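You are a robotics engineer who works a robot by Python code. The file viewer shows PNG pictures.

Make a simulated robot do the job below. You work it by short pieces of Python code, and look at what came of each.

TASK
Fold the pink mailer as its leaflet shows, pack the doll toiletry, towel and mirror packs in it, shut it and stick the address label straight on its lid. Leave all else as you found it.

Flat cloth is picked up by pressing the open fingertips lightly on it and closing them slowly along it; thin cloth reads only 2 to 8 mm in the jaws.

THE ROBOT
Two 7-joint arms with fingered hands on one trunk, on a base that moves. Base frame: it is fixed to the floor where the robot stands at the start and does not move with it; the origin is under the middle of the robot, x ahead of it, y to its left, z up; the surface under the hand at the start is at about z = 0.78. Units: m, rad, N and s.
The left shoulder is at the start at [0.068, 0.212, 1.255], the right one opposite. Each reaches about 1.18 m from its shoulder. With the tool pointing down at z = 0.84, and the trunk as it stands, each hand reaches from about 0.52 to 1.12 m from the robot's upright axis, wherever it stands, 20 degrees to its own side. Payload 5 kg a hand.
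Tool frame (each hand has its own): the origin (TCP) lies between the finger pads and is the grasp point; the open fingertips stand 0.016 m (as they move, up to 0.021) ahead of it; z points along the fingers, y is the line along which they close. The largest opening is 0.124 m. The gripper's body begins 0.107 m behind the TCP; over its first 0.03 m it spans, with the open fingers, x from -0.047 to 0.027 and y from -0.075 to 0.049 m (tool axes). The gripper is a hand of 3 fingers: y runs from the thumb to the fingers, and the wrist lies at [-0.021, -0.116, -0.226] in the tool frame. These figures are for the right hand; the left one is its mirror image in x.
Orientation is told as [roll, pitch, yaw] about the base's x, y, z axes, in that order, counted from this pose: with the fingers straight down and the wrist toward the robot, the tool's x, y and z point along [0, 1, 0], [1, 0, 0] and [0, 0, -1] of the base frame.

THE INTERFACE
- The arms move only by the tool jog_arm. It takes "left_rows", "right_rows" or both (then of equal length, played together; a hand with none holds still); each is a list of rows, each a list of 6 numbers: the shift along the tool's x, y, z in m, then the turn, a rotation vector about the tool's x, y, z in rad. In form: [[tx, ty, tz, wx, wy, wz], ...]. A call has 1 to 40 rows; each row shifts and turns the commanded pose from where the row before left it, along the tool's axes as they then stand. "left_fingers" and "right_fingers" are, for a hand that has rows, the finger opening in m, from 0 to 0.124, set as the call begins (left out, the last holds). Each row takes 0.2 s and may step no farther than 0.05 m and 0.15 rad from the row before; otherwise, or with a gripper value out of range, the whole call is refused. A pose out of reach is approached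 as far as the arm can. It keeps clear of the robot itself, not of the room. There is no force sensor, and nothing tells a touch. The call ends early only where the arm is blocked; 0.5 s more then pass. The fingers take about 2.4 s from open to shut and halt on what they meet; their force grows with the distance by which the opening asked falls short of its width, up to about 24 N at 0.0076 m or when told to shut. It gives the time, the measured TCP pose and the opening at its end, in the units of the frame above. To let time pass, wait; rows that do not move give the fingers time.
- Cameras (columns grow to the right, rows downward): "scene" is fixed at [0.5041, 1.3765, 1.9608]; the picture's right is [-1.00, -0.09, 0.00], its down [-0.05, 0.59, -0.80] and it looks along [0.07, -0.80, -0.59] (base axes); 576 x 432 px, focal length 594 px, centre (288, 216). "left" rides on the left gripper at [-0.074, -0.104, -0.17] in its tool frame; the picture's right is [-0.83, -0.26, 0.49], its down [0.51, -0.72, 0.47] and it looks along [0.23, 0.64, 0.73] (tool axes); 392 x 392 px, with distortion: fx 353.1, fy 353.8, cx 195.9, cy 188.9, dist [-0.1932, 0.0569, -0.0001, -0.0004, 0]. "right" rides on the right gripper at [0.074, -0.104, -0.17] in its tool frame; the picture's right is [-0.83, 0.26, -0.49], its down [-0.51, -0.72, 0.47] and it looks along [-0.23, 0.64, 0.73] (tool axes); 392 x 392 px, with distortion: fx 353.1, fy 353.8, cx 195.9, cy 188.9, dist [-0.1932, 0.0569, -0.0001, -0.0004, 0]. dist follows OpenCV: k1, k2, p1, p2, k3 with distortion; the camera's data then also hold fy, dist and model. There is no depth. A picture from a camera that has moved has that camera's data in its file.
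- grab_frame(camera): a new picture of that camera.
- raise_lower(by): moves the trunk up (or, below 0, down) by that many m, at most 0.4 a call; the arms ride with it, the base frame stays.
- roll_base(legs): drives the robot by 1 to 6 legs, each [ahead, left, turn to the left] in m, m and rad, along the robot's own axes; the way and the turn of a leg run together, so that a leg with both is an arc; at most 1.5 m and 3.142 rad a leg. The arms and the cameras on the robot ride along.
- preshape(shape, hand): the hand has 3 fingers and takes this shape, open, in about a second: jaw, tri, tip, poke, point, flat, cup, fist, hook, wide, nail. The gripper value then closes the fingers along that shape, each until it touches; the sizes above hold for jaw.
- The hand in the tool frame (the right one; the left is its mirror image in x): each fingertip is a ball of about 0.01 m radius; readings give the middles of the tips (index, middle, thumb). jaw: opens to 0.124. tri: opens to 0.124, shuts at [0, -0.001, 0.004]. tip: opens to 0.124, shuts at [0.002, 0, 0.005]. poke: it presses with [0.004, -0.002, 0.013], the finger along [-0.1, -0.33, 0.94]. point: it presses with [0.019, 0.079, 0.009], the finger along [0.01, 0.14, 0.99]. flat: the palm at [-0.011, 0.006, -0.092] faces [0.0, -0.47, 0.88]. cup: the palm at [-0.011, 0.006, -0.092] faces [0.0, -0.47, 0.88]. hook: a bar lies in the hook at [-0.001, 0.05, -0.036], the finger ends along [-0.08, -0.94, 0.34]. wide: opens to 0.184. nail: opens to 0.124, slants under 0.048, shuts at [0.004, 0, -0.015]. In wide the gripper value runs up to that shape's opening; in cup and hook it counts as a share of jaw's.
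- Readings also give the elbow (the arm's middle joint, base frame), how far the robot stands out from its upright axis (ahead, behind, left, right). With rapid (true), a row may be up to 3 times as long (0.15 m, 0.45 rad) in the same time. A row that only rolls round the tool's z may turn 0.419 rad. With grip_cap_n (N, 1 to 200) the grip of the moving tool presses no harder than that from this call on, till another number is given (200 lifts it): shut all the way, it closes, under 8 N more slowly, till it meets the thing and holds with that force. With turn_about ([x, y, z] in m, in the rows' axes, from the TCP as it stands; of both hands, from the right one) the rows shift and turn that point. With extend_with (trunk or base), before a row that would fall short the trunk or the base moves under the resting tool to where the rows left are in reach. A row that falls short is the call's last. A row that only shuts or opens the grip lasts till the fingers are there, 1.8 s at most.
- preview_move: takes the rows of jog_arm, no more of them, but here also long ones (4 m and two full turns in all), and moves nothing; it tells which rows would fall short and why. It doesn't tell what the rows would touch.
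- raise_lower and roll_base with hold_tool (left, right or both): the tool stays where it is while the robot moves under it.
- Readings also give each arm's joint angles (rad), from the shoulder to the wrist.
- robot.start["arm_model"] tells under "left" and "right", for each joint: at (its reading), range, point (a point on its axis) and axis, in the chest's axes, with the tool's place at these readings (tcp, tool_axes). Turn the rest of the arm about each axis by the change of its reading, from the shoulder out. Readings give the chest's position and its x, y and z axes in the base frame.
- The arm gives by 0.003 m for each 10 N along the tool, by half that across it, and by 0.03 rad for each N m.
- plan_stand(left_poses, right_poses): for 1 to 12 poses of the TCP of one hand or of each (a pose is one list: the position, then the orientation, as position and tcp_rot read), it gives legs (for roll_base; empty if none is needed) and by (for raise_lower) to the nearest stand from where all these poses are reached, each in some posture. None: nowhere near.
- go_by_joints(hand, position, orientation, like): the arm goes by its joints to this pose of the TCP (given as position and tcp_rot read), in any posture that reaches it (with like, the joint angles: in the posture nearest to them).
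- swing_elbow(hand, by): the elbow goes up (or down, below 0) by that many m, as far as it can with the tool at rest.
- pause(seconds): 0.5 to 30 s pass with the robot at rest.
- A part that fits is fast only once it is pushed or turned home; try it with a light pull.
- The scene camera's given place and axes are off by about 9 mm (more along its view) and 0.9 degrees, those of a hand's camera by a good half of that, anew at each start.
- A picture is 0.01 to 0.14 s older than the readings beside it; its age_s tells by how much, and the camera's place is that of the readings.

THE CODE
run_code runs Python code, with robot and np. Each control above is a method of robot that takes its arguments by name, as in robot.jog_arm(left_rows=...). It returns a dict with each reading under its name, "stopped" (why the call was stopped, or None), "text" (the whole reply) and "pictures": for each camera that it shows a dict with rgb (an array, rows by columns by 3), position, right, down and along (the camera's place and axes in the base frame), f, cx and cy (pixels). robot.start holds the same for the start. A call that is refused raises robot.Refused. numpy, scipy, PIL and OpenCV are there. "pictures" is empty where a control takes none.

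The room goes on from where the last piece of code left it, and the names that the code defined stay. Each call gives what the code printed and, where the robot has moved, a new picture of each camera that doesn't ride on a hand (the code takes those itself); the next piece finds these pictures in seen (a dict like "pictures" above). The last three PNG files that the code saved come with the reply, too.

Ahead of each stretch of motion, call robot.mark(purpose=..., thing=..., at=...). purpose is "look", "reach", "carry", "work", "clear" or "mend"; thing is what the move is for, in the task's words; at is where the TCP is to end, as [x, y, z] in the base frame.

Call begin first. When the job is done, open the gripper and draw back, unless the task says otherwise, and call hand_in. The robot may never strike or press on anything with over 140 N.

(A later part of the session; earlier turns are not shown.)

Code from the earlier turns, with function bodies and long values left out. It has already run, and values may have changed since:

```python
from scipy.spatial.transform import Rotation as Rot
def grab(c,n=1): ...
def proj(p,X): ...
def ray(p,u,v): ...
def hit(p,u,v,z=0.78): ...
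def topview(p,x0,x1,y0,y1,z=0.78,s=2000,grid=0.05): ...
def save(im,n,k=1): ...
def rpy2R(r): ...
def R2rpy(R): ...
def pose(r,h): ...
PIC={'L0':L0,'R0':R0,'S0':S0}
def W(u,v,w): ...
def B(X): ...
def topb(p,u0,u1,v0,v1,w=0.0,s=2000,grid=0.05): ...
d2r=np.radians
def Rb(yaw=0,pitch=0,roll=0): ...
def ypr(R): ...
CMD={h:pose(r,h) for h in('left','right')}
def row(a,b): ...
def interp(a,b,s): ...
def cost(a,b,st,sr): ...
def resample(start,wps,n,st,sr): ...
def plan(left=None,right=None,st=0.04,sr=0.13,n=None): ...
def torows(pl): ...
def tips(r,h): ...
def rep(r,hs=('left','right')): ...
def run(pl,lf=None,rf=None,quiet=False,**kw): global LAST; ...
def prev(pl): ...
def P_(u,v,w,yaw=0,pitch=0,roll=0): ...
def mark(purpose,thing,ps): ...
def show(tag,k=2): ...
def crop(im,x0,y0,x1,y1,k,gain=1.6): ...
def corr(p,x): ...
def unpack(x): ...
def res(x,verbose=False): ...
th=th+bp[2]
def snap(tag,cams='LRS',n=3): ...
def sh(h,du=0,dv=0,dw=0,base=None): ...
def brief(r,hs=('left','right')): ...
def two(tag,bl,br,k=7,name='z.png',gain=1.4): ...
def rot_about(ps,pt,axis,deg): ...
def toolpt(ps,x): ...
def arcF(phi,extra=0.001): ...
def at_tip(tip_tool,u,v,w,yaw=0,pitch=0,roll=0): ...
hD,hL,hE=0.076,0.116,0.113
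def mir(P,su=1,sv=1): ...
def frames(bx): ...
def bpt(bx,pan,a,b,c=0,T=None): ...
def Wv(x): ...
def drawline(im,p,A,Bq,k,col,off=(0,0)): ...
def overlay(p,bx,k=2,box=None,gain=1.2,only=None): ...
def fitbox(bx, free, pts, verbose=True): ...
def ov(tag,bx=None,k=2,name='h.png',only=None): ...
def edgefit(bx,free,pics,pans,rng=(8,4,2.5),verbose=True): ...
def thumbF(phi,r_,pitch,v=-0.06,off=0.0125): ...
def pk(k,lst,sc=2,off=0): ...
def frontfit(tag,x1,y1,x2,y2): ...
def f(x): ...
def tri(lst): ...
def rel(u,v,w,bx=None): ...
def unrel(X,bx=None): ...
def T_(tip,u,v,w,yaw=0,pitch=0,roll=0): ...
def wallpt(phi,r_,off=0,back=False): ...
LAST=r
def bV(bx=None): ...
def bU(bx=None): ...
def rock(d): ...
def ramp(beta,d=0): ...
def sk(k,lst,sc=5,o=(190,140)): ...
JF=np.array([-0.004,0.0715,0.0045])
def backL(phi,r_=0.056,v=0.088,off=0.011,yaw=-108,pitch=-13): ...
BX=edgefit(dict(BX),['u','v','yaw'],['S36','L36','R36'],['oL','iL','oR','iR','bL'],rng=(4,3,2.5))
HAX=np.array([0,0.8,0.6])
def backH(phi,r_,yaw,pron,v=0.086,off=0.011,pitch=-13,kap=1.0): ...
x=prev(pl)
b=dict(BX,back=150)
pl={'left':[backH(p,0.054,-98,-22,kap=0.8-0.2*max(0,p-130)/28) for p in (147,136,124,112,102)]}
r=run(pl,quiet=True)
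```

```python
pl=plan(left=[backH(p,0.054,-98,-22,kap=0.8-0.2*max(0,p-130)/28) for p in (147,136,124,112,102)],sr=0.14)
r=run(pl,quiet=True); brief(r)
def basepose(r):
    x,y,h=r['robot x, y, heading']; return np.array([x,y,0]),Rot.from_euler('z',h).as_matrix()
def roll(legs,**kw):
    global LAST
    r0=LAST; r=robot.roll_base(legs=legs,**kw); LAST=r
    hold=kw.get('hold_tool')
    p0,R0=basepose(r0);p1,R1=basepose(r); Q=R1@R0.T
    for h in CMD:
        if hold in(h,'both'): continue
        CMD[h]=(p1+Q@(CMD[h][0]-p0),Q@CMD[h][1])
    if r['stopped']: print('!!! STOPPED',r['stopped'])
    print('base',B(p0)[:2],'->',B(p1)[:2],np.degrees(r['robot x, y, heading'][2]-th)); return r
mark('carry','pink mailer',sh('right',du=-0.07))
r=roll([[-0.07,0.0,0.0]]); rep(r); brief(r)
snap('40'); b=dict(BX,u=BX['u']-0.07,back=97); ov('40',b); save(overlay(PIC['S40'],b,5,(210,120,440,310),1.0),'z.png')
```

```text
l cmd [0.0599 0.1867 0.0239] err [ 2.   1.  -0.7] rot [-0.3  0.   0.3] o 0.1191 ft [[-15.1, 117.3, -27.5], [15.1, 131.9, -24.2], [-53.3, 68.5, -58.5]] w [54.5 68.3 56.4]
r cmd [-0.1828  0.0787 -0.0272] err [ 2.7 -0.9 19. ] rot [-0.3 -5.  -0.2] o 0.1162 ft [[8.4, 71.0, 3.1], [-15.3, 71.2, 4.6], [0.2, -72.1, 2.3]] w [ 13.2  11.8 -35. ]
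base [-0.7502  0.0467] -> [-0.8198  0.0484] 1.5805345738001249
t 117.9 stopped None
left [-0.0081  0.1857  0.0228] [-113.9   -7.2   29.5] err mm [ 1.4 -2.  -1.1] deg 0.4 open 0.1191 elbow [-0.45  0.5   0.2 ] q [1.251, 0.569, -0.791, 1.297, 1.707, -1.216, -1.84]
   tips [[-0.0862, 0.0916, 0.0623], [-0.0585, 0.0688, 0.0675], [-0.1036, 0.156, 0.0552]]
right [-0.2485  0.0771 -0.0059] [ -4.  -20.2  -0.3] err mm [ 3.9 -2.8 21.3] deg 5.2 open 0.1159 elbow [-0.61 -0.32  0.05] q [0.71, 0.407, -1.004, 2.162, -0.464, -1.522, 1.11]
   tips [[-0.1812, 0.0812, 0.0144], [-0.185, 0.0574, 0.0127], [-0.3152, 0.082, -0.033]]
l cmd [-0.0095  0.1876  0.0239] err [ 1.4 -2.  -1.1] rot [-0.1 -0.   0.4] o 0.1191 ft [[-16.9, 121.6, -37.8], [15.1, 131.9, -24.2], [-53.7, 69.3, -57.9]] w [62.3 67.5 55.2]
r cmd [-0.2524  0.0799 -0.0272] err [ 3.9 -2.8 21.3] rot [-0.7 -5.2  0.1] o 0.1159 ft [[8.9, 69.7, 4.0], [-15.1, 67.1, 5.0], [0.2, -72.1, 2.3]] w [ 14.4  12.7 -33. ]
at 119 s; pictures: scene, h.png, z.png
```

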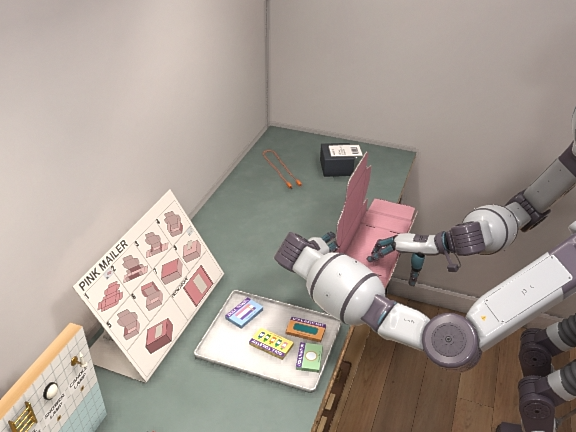

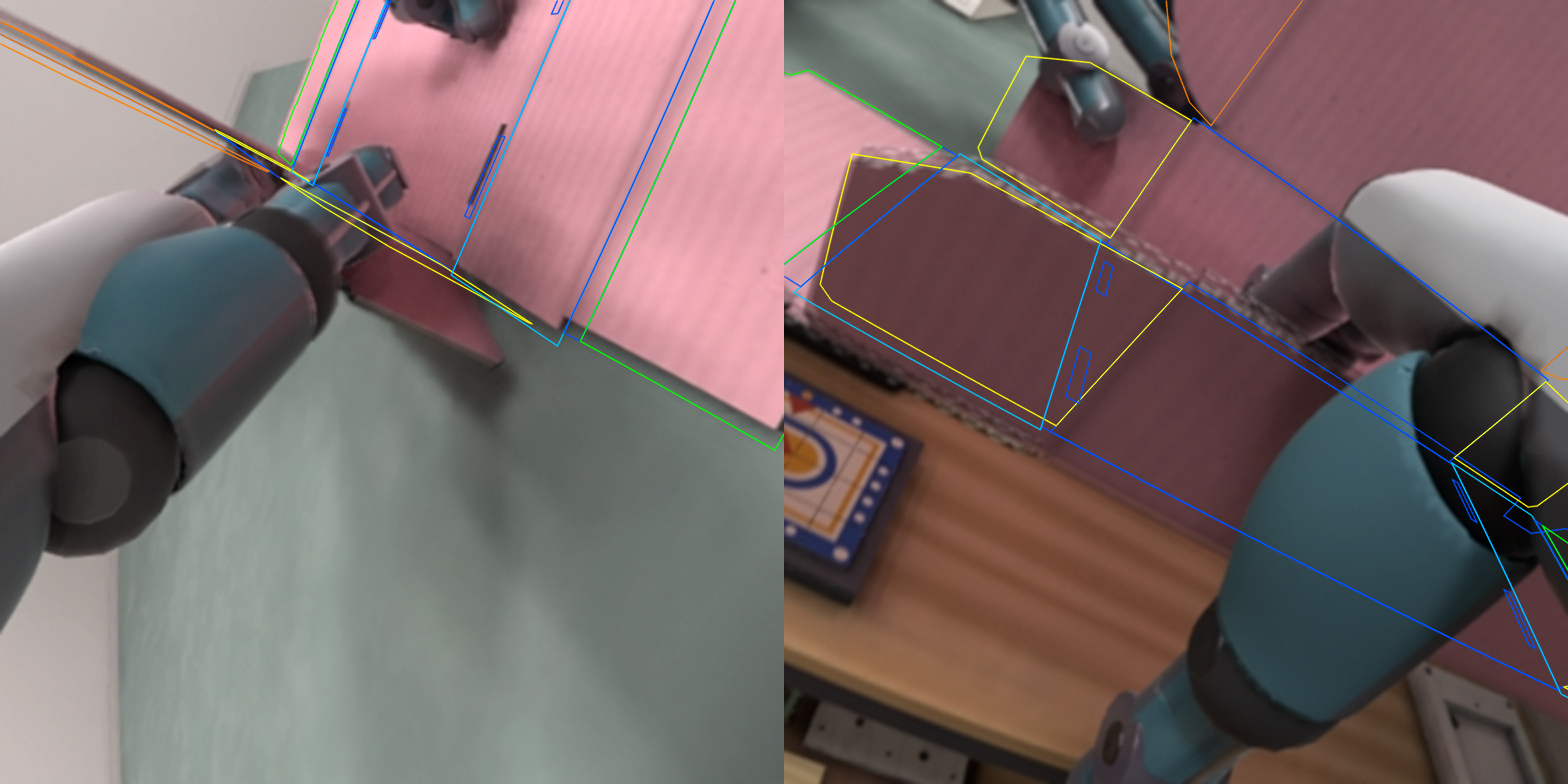

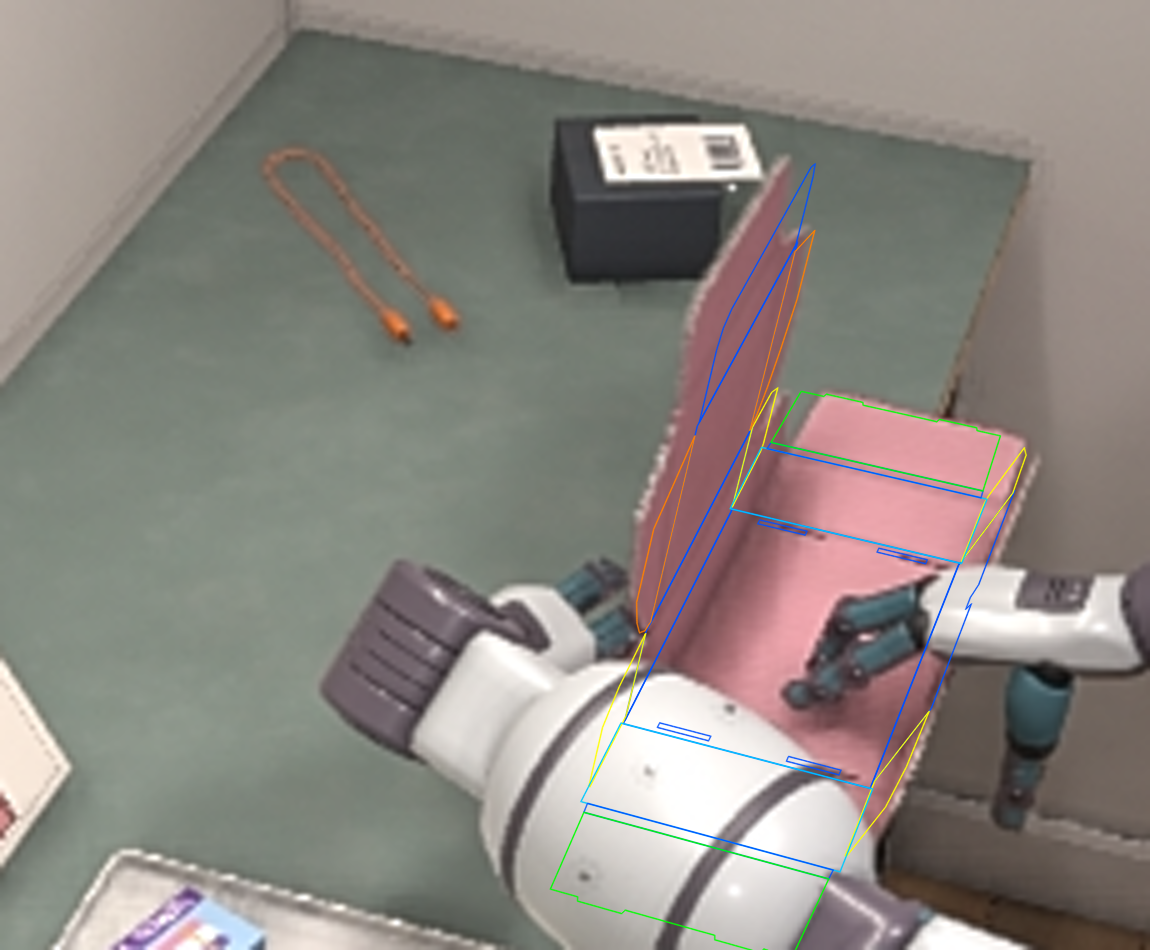

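```python
r=robot.pause(seconds=0.5); LAST=r; brief(r); snap('41',n=2)
b=edgefit(dict(BX,u=-0.174,back=92),['u','v','yaw'],['S41','L41','R41'],['oL','iL','oR','iR','bL'],rng=(6,4,3,2.5))
ov('41',b); save(overlay(PIC['S41'],b,6,(280,140,440,310),1.0),'z.png'); print(tips(r,'right'),tips(r,'left'))
```

```text
l cmd [-0.0095  0.1876  0.0239] err [ 5.9 -1.8 -2.5] rot [-0.2  0.3  0.2] o 0.1191 ft [[-16.0, 115.6, -26.9], [15.1, 131.9, -24.2], [-53.7, 69.3, -57.9]] w [51.7 66.5 54.4]
r cmd [-0.2524  0.0799 -0.0272] err [ 5.4 -1.5 19.6] rot [-0.7 -5.2  0.1] o 0.1178 ft [[8.9, 69.7, 4.0], [-15.6, 72.4, 4.7], [0.2, -72.1, 2.3]] w [ 12.7  13.1 -34.7]
{'u': -0.173, 'v': 0.0036, 'yaw': -2.4397} n 49 med res 0.37
[[-0.1797  0.0826  0.0127]
 [-0.1787  0.0579  0.0131]
 [-0.3137  0.0833 -0.0347]] [[-0.0742  0.0939  0.0517]
 [-0.0541  0.0691  0.0665]
 [-0.0989  0.1564  0.0544]]
at 120 s; pictures: scene, h.png, z.png
```

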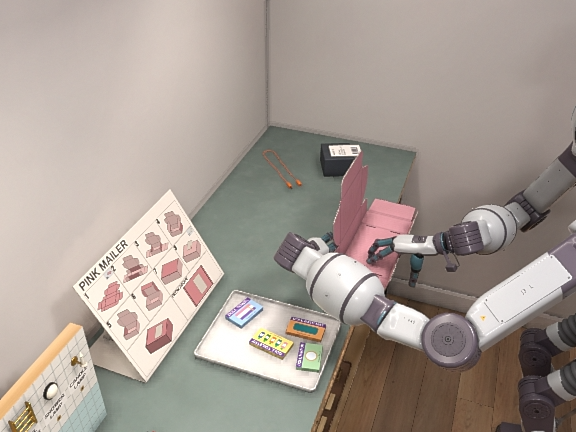

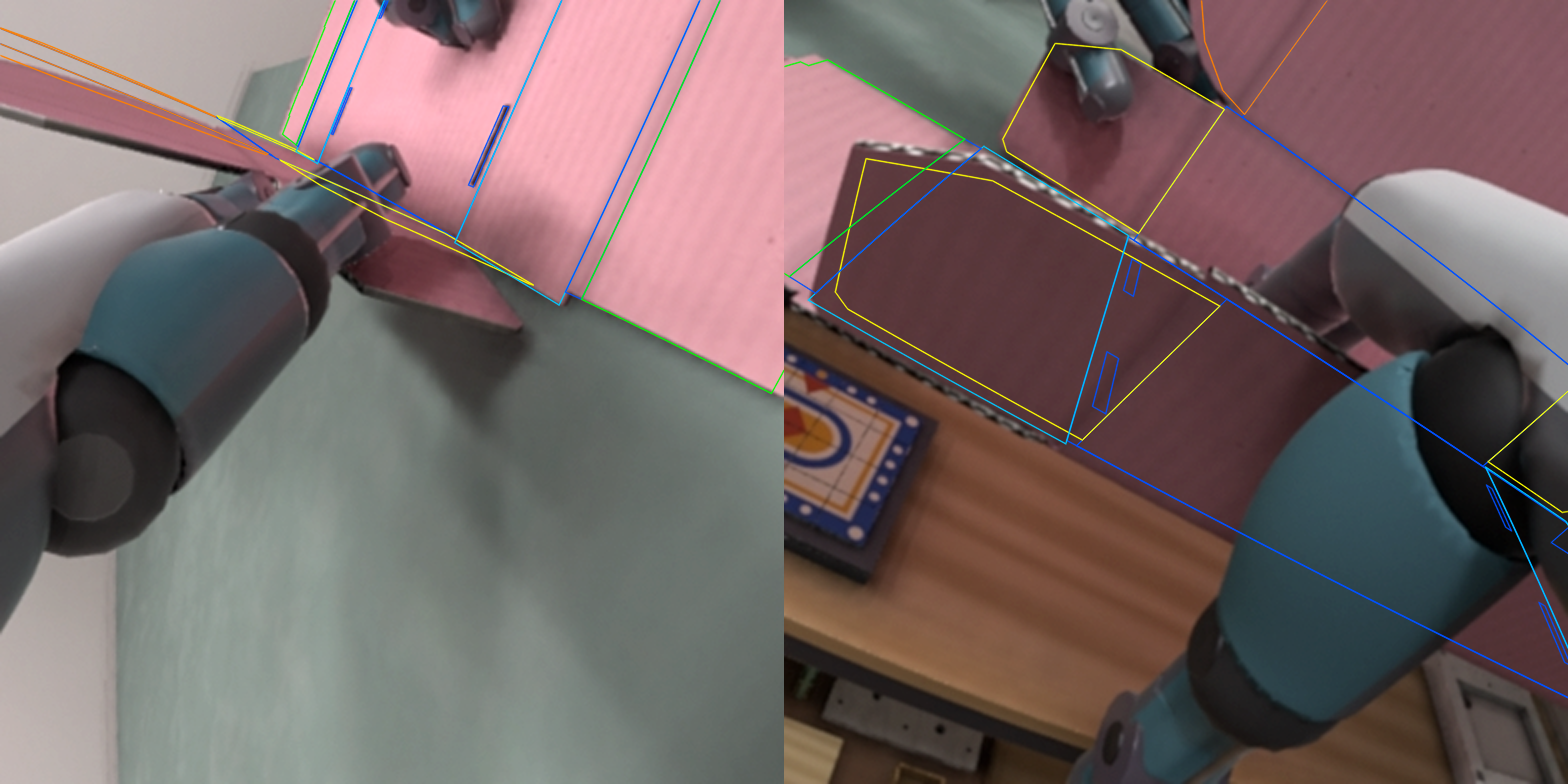

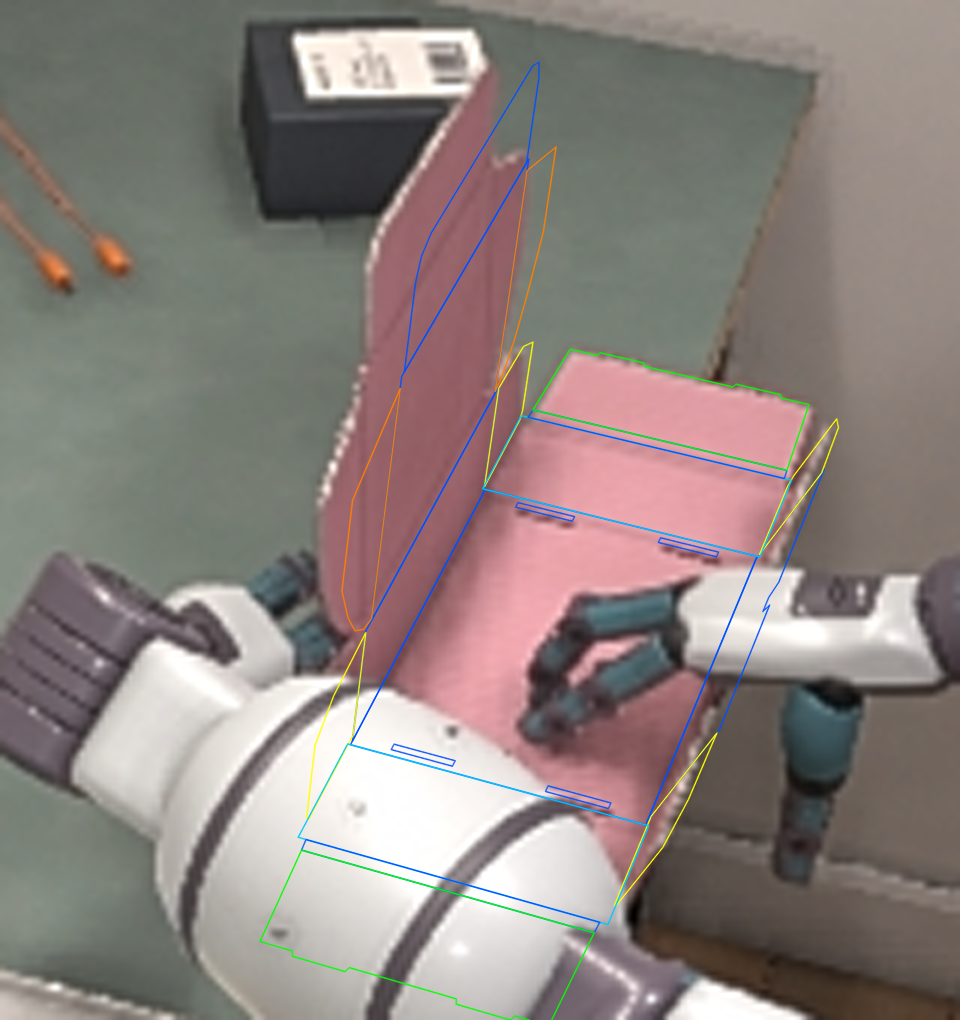

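```python
BX=dict(u=b['u'],v=b['v'],yaw=b['yaw'],front=68,back=70,lid=-3)
FP=np.array([-0.0005,0.125,-0.027])
def padR(h,yaw,sup,pitch=-13):
    s=1 if h=='left' else -1
    return Rb(s*yaw+BX['yaw'],pitch,0)@Rot.from_rotvec(-s*HAX*d2r(sup)).as_matrix()
def earpose(h,ear,psi,phi,yaw,sup,a=0.047,r_=0.04,off=0.0125,pitch=-13):
    su=1 if ear[1]=='B' else -1; sv=1 if ear[2]=='L' else -1
    bx=dict(BX); bx[ear]=psi; bx['back' if su>0 else 'front']=phi
    X=Wv(bpt(bx,ear,su*(hD+r_),sv*(hE+a),-off)); R=padR(h,yaw,sup,pitch)
    return (X-R@(FP*[sv,1,1]),R)
Lw=[backH(85,0.054,-96,-22,off=0.014),backH(72,0.052,-96,-20,v=0.10,off=0.016),backH(70,0.048,-96,-12,v=0.15,off=0.02),earpose('left','eBL',-5,70,-96,20,a=0.06,off=0.035),earpose('left','eBL',-5,70,-96,105,a=0.055,off=0.03)]
pl=plan(left=Lw,st=0.02,sr=0.14); n=len(pl['left']); print(n)
Rr=CMD['right']
Rp=resample(Rr,[sh('right',dw=0.03),sh('right',dw=0.045,dv=-0.01),T_(JF,0.0,-0.03,0.035,0,-15),T_(JF,0.0,-0.035,0.02,0,-15),T_(JF,0.0,-0.035,0.0,0,-15)],n-4,0.02,0.1)
pl['right']=[Rr]*4+Rp
x=prev(pl); assert 'every row' in x['text']
mark('reach','pink mailer left back ear',pl['left'][-1])
r=run(pl,quiet=True); rep(r); snap('42')
BX=edgefit(BX,['u','v','yaw'],['S42','L42','R42'],['oL','iL','oR','iR','bL'],rng=(4,3,2.5))
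ov('42',BX); save(overlay(PIC['S42'],BX,6,(260,130,440,310),1.0),'z.png'); print(unrel(tips(r,'right')),unrel(tips(r,'left')))
```

```text
20
every row is in reach
left fingertips at the last pose, as now bent (base frame): [[0.53, 0.027, 0.826], [0.528, 0.027, 0.791], [0.55, 0.057, 0.883]]
right fingertips at the last pose, as now bent (base frame): [[0.356, -0.116, 0.807], [0.351, -0.141, 0.807], [0.225, -0.086, 0.761]]
t 125.5 stopped None
left [-0.1241  0.2435  0.085 ] [-57.2  27.6 -86.7] err mm [2.4 0.4 0.7] deg 0.4 open 0.1191 elbow [-0.42  0.49  0.22] q [1.326, 0.543, -0.874, 0.887, 2.147, -1.77, 0.122]
   tips [[-0.0376, 0.1655, 0.0456], [-0.0455, 0.1643, 0.0134], [-0.0308, 0.2005, 0.1012]]
right [-0.2403 -0.0241  0.0063] [ -2.3 -20.1  -0.1] err mm [ 4.3  0.4 20.5] deg 5.1 open 0.1178 elbow [-0.64 -0.42  0.08] q [0.649, 0.627, -0.869, 2.272, -0.321, -1.395, 1.105]
   tips [[-0.1731, -0.0179, 0.0264], [-0.1713, -0.0425, 0.0267], [-0.3071, -0.0212, -0.0206]]
EXTRA ["left joints allow a turn about the tool's z of: [0.698, -1.571]", "right joints allow a turn about the tool's z of: [1.92, -5.411]"]
{'u': -0.1705, 'v': 0.0093, 'yaw': -4.9547} n 51 med res 1.98
[[-0.0002 -0.0273  0.0264]
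 [ 0.0037 -0.0517  0.0267]
 [-0.1334 -0.0421 -0.0206]] [[0.1189 0.1671 0.0456]
 [0.1112 0.1652 0.0134]
 [0.1227 0.2026 0.1012]]
at 126 s; pictures: scene, h.png, z.png
```

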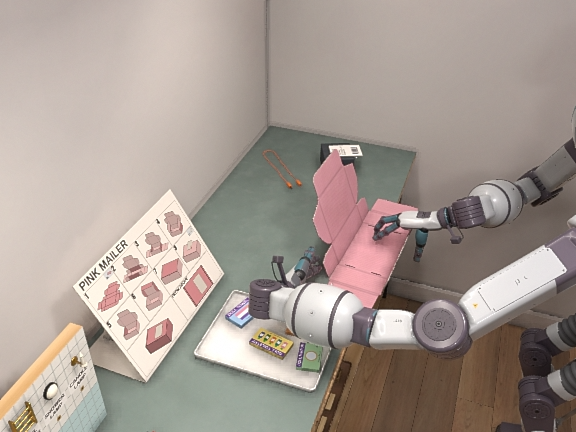

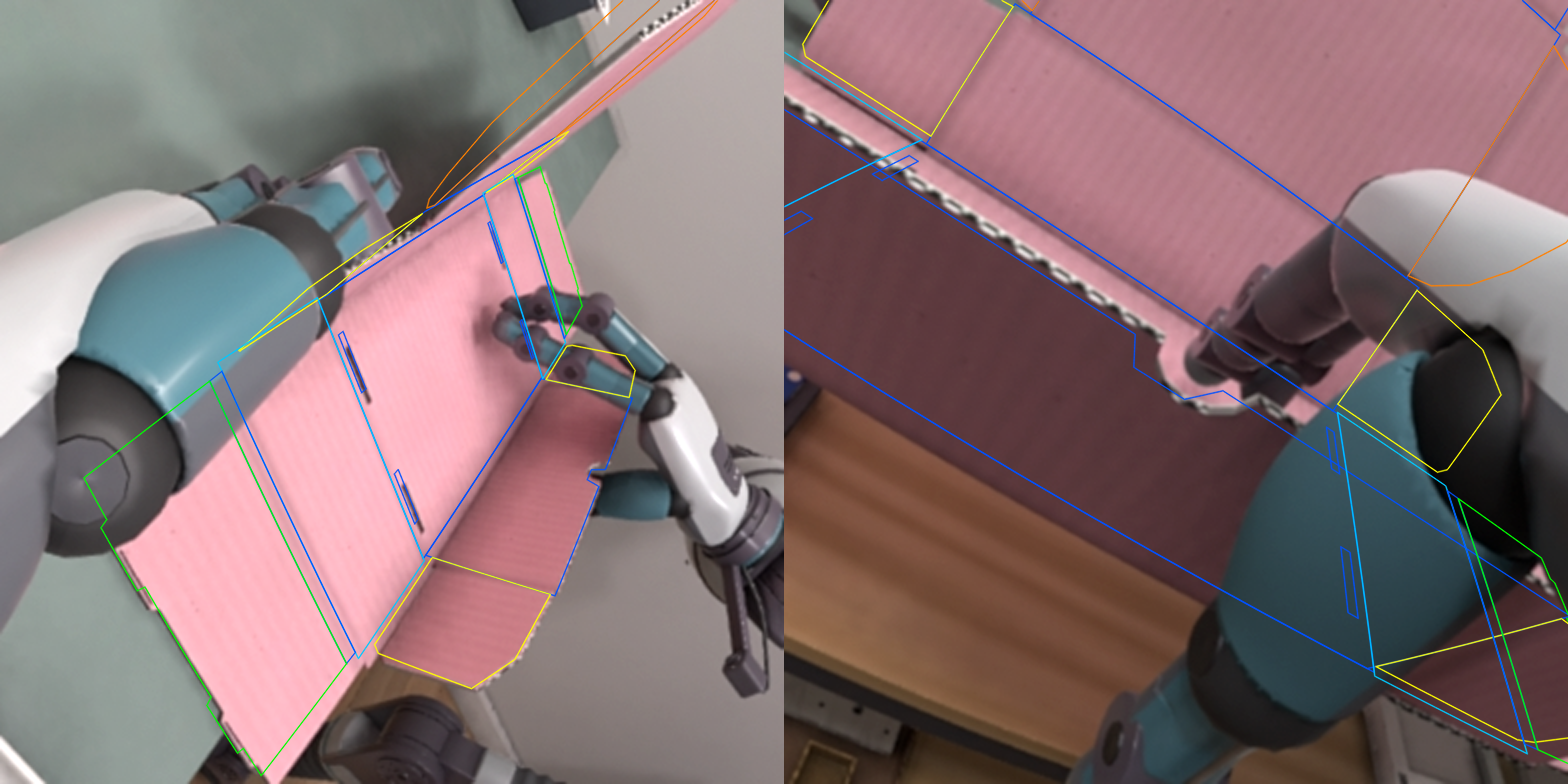

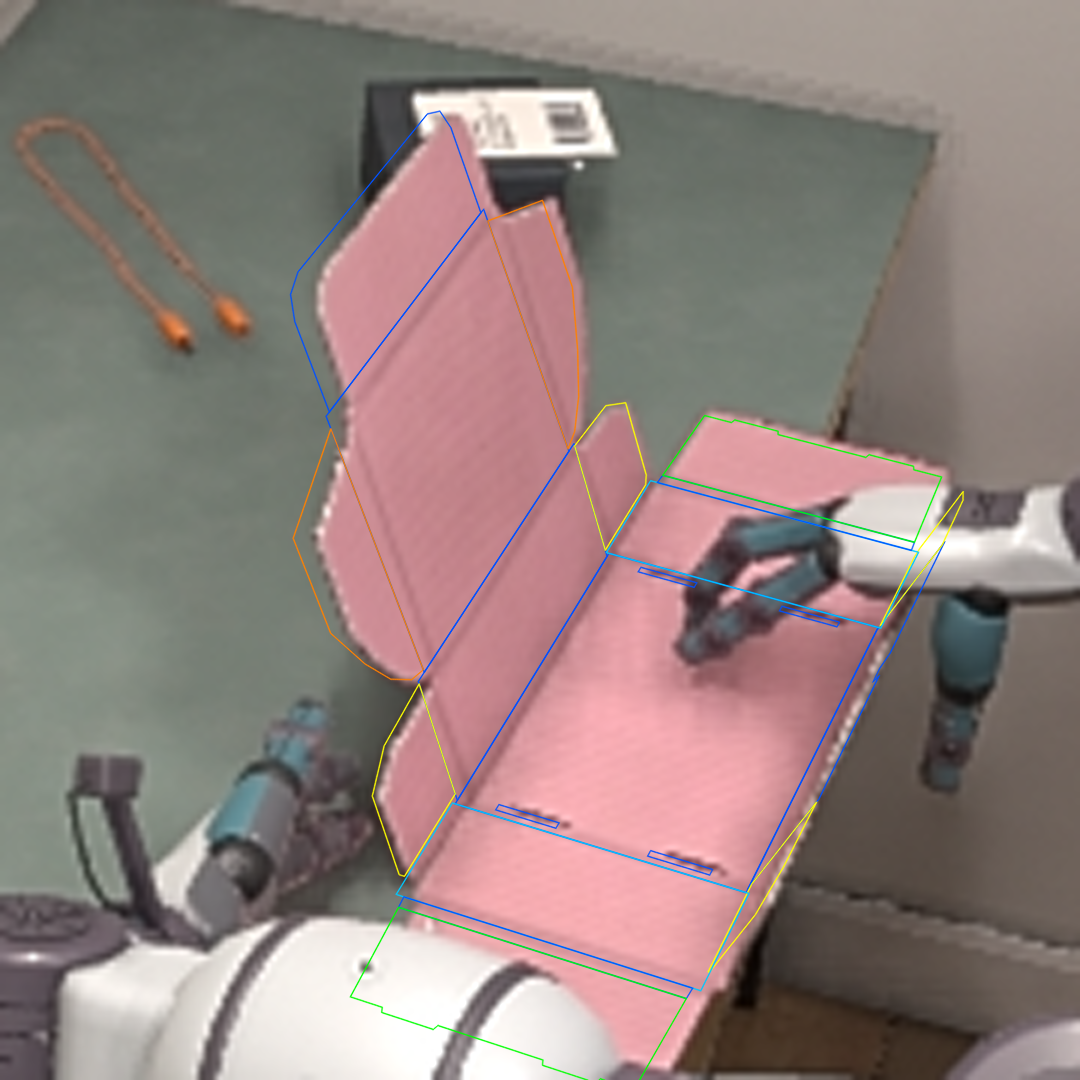

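```python
for h in CMD: CMD[h]=pose(LAST,h)
def roll(legs,**kw):
    global LAST
    r=robot.roll_base(legs=legs,**kw); LAST=r
    for h in CMD: CMD[h]=pose(r,h)
    if r['stopped']: print('!!! STOPPED',r['stopped'])
    print('base',B(basepose(r)[0])[:2],np.degrees(r['robot x, y, heading'][2]-th)); return r
pts=sk('S42',[('base',0.04,0.1093,537,818),('base',-0.04,0.1093,693,866),('iR',0.0702,-0.2662,709,412),('iR',-0.0702,-0.2662,949,472),('wR',0.2683,-0.1685,552,199),('wL',0.2683,0.1685,317,540),('eBL',0.1313,0.185,383,795),('eBR',0.1313,-0.185,628,404),('back',0.1485,0.108,432,682)],6,(260,130))
pts+=pk('L42',[('base',0.04,0.1093,358,374),('base',-0.04,0.1093,412,504),('iL',-0.0702,0.2662,268,780),('front',-0.1495,0.113,553,596),('eFL',-0.1313,0.185,474,688)])
pts+=pk('R42',[('base',0.0783,0.1136,926,148),('front',-0.1495,0.0105,1160,338),('back',0.1485,0.108,1014,6)],off=784)
BX=fitbox(dict(BX,yaw=-2.5),['u','v','yaw','back','lid','front','eBL','eFL'],pts)
print(unrel(tips(LAST,'left')))
```

```text
{'u': -0.1746, 'v': 0.0074, 'yaw': -4.1327, 'back': 73.1956, 'lid': -5.6436, 'front': 71.2837, 'eBL': -3.7095, 'eFL': 0.2084} res [ 0.3 -0.1 -0.1 -0.6 -0.6  0.4 -1.   0.3  0.3  0.2 -0.3  0.2 -0.   0.6  0.9 -0.3  1.4 -0.7 -0.1 -1.6  0.1 -0.7  2.9  0.9  3.7 -1.3  2.4  0.  -0.9 -1.  -3.2
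 -0.1  3.6  1.5]
[[0.1252 0.1676 0.0456]
 [0.1175 0.1658 0.0134]
 [0.1295 0.203  0.1012]]
at 126 s; pictures: none, as the robot has not moved
```

```python
def earsweep(h,ear,psis,phi0):
    out=[]
    for p in psis:
        phi=np.interp(p,[0,20,60,90,135,180],[phi0,phi0+7,phi0+6,phi0,phi0-8,phi0-11])
        if ear[1]=='B': yaw=np.interp(p,[0,90,180],[-99,-92,-80]); sup=105
        else: yaw=np.interp(p,[0,90,180],[-78,-88,-100]); sup=75
        out.append(earpose(h,ear,p,phi,yaw,sup))
    return out
Lp=earsweep('left','eBL',[0,15,30,48,66,84,102,120,138,155,168,178],73)
Rr=CMD['right']
Lp=[interp(CMD['left'],Lp[0],0.3),interp(CMD['left'],Lp[0],0.65)]+Lp
pl={'left':Lp,'right':[sh('right',dw=-0.026*min(1,(i+1)/3),du=0.005*min(1,(i+1)/2),base=Rr) for i in range(len(Lp))]}
x=prev(pl); assert 'every row' in x['text']
mark('work','pink mailer left back ear',Lp[-1])
r=run(pl,quiet=True); brief(r); snap('43'); b=dict(BX,eBL=175,back=63); ov('43',b); save(overlay(PIC['S43'],b,6,(260,130,440,310),1.0),'z.png'); print(unrel(tips(r,'right')),unrel(tips(r,'left')))
```

```text
every row is in reach
left fingertips at the last pose, as now bent (base frame): [[0.464, -0.054, 0.84], [0.456, -0.055, 0.807], [0.471, -0.019, 0.896]]
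right fingertips at the last pose, as now bent (base frame): [[0.361, -0.118, 0.781], [0.356, -0.142, 0.781], [0.23, -0.087, 0.735]]
l cmd [-0.1873  0.125   0.1005] err [-2.   0.8  1.3] rot [-0.  -0.1 -0.1] o 0.1191 ft [[-15.1, 118.3, -29.8], [14.4, 128.9, -21.8], [-51.2, 69.2, -58.2]] w [ 61.8  30.4 118.1]
r cmd [-0.2353 -0.0241 -0.0197] err [ 0.2 -1.6  7.2] rot [-0.1 -2.1 -0.2] o 0.1178 ft [[8.9, 69.7, 4.0], [-15.4, 73.2, 4.8], [0.2, -72.1, 2.3]] w [ 10.1  10.7 -41.8]
[[ 0.0078 -0.0266  0.0101]
 [ 0.012  -0.0508  0.0107]
 [-0.1238 -0.0391 -0.0418]] [[0.0821 0.0678 0.0618]
 [0.0747 0.0659 0.0304]
 [0.0787 0.1044 0.1181]]
at 129 s; pictures: scene, h.png, z.png
```

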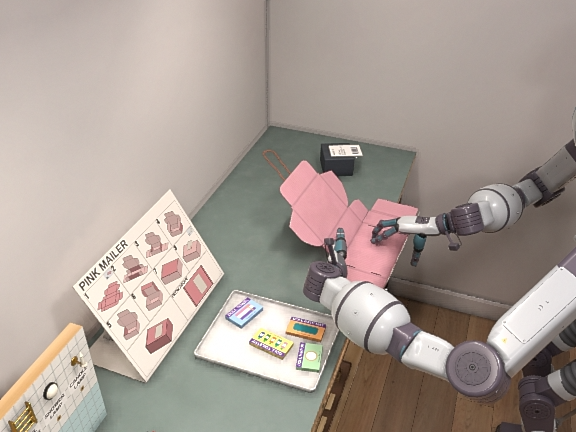

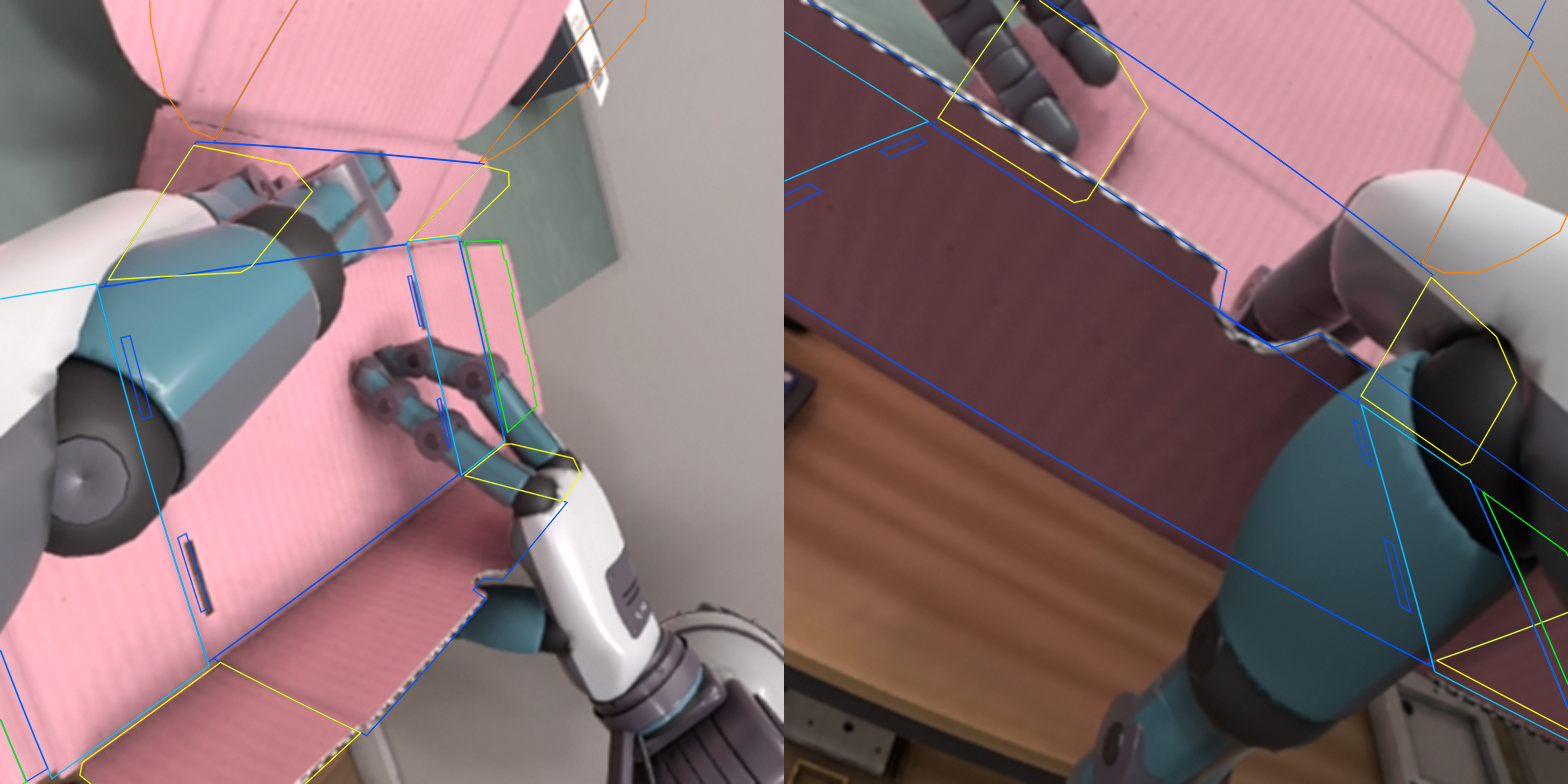

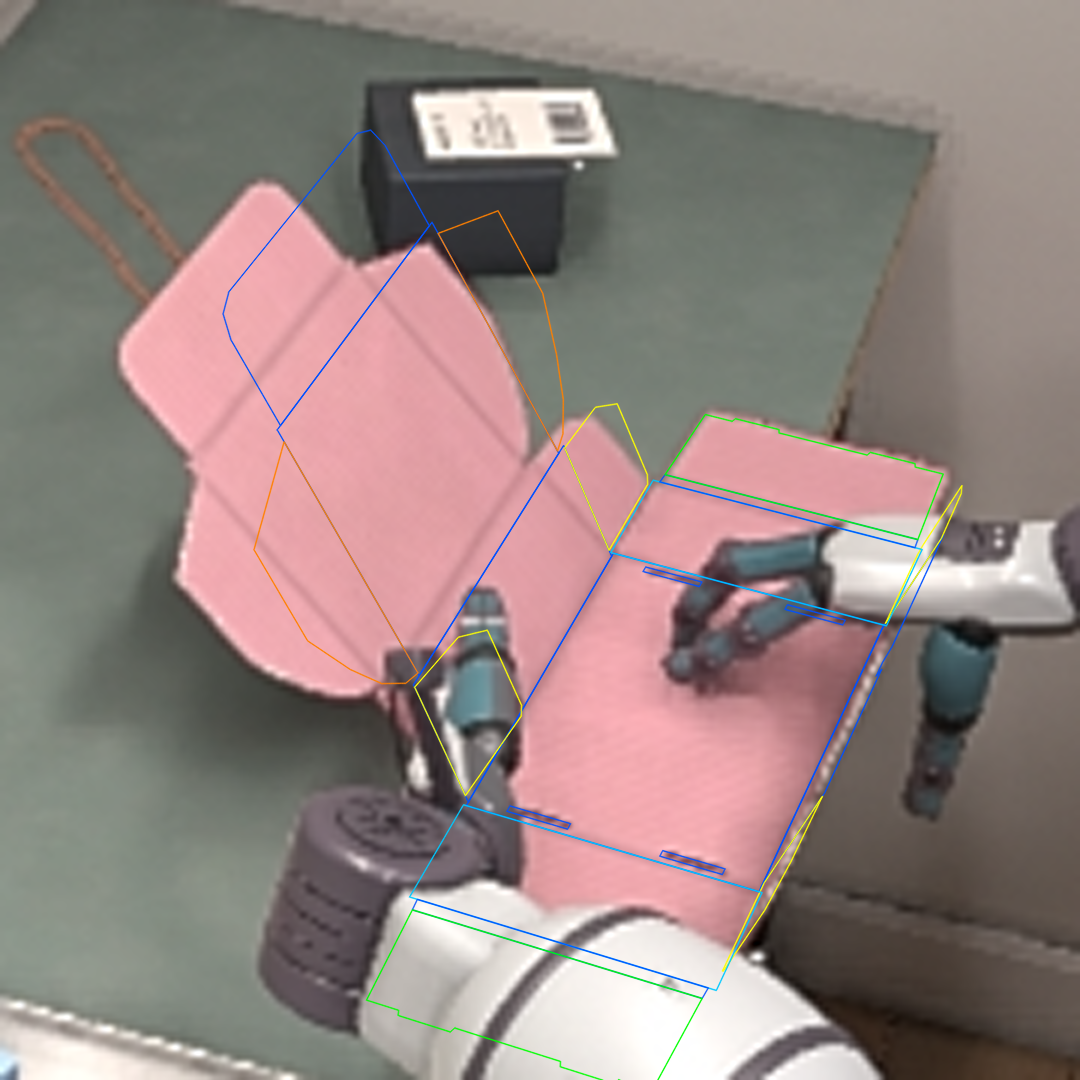

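```python
pts=sk('S43',[('wR',0.2683,-0.1685,429,243),('wL',0.2683,0.1685,176,578),('eBR',0.1313,-0.185,588,418),('back',0.1485,-0.108,525,466),('back',0.1485,0.108,378,693)],6,(260,130))
pts+=pk('L43',[('back',0.1485,0.113,158,106),('back',0.1485,-0.108,460,143)])
b=fitbox(dict(BX,back=50),['back','lid'],pts)
save(np.vstack([np.hstack([overlay(PIC['R43'],dict(b,eBL=e),4,(90,0,220,110),1.3,only=['eBL','back']),overlay(PIC['L43'],dict(b,eBL=e),4,(50,30,220,140),1.3,only=['eBL','back'])]) for e in (140,155)]+[np.hstack([overlay(PIC['R43'],None,4,(90,0,220,110),1.3),overlay(PIC['L43'],None,4,(50,30,220,140),1.3)])]),'z.png')
```

```text
{'back': 46.2422, 'lid': -2.4832} res [-0.2 -0.2  0.3  0.2  0.9 -1.   0.7 -0.8  0.9 -0.7  1.  -0.6 -2.4 -0.9]
at 129 s; pictures: z.png
```

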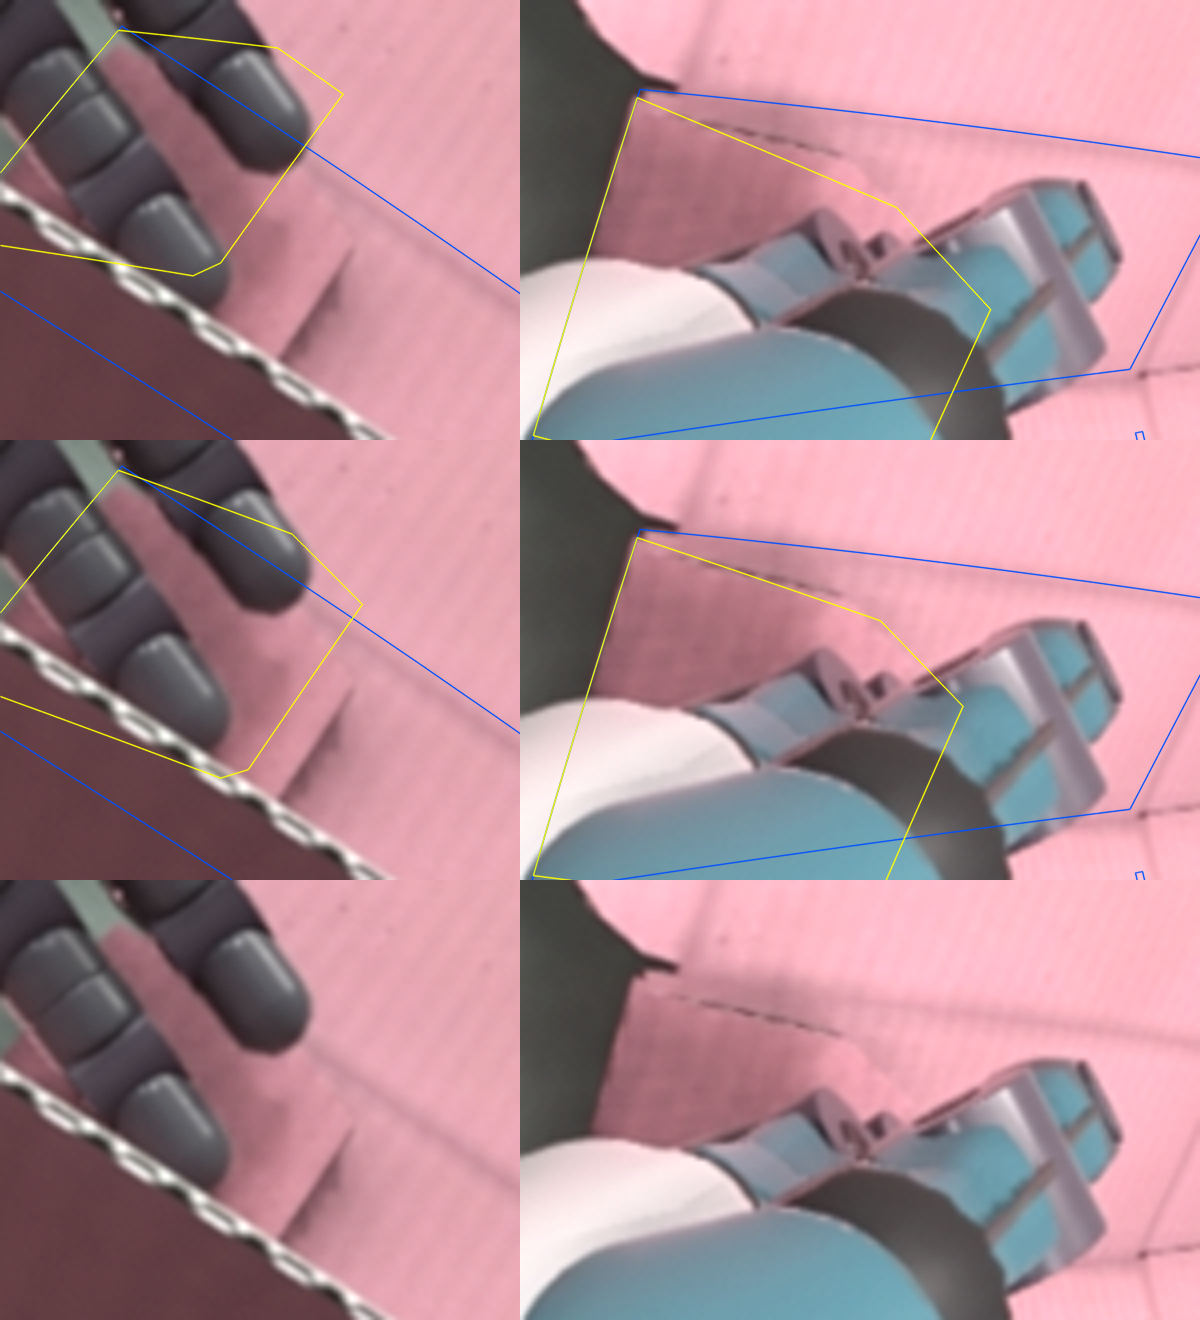

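```python
def padpose(h,u,v,w,yaw,sup,pitch=-13):
    s=1 if h=='left' else -1; R=padR(h,yaw,sup,pitch); return (Wv(rel(u,s*v,w))-R@(FP*[s,1,1]),R)
Lw=earsweep('left','eBL',[160,140,120,100],70)+[padpose('left',0.035,0.15,0.045,-88,98),padpose('left',-0.03,0.21,0.045,-84,88),padpose('left',-0.095,0.215,0.04,-80,78),padpose('left',-0.12,0.2,0.035,-78,75),earpose('left','eFL',0,71,-78,75,a=0.053,off=0.028)]
pl=plan(left=Lw,st=0.025,sr=0.14); x=prev(pl); assert 'every row' in x['text']
mark('reach','pink mailer left front ear',pl['left'][-1])
r=run(pl,quiet=True); brief(r); snap('44'); b=dict(BX,eBL=85); ov('44',b); save(overlay(PIC['S44'],b,6,(260,130,440,310),1.0),'z.png'); print(unrel(tips(r,'left')))
```

```text
every row is in reach
left fingertips at the last pose, as now bent (base frame): [[0.3, 0.105, 0.827], [0.308, 0.103, 0.795], [0.289, 0.145, 0.879]]
l cmd [-0.382   0.2547  0.0415] err [ 2.2 -1.4 -0. ] rot [ 0.   0.1 -0.1] o 0.1191 ft [[-15.1, 118.3, -29.8], [14.9, 131.8, -23.6], [-51.2, 69.2, -58.2]] w [45.9 14.3 99.1]
r cmd [-0.2353 -0.0241 -0.0197] err [ 0.7 -1.8  9.3] rot [-0.3 -2.1 -0. ] o 0.1168 ft [[8.5, 71.8, 3.1], [-15.7, 71.7, 4.1], [0.2, -72.1, 2.3]] w [ 13.7  12.9 -39.7]
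[[-0.1188  0.1644  0.0459]
 [-0.1079  0.1648  0.0143]
 [-0.1421  0.1983  0.0991]]
at 134 s; pictures: scene, h.png, z.png
```

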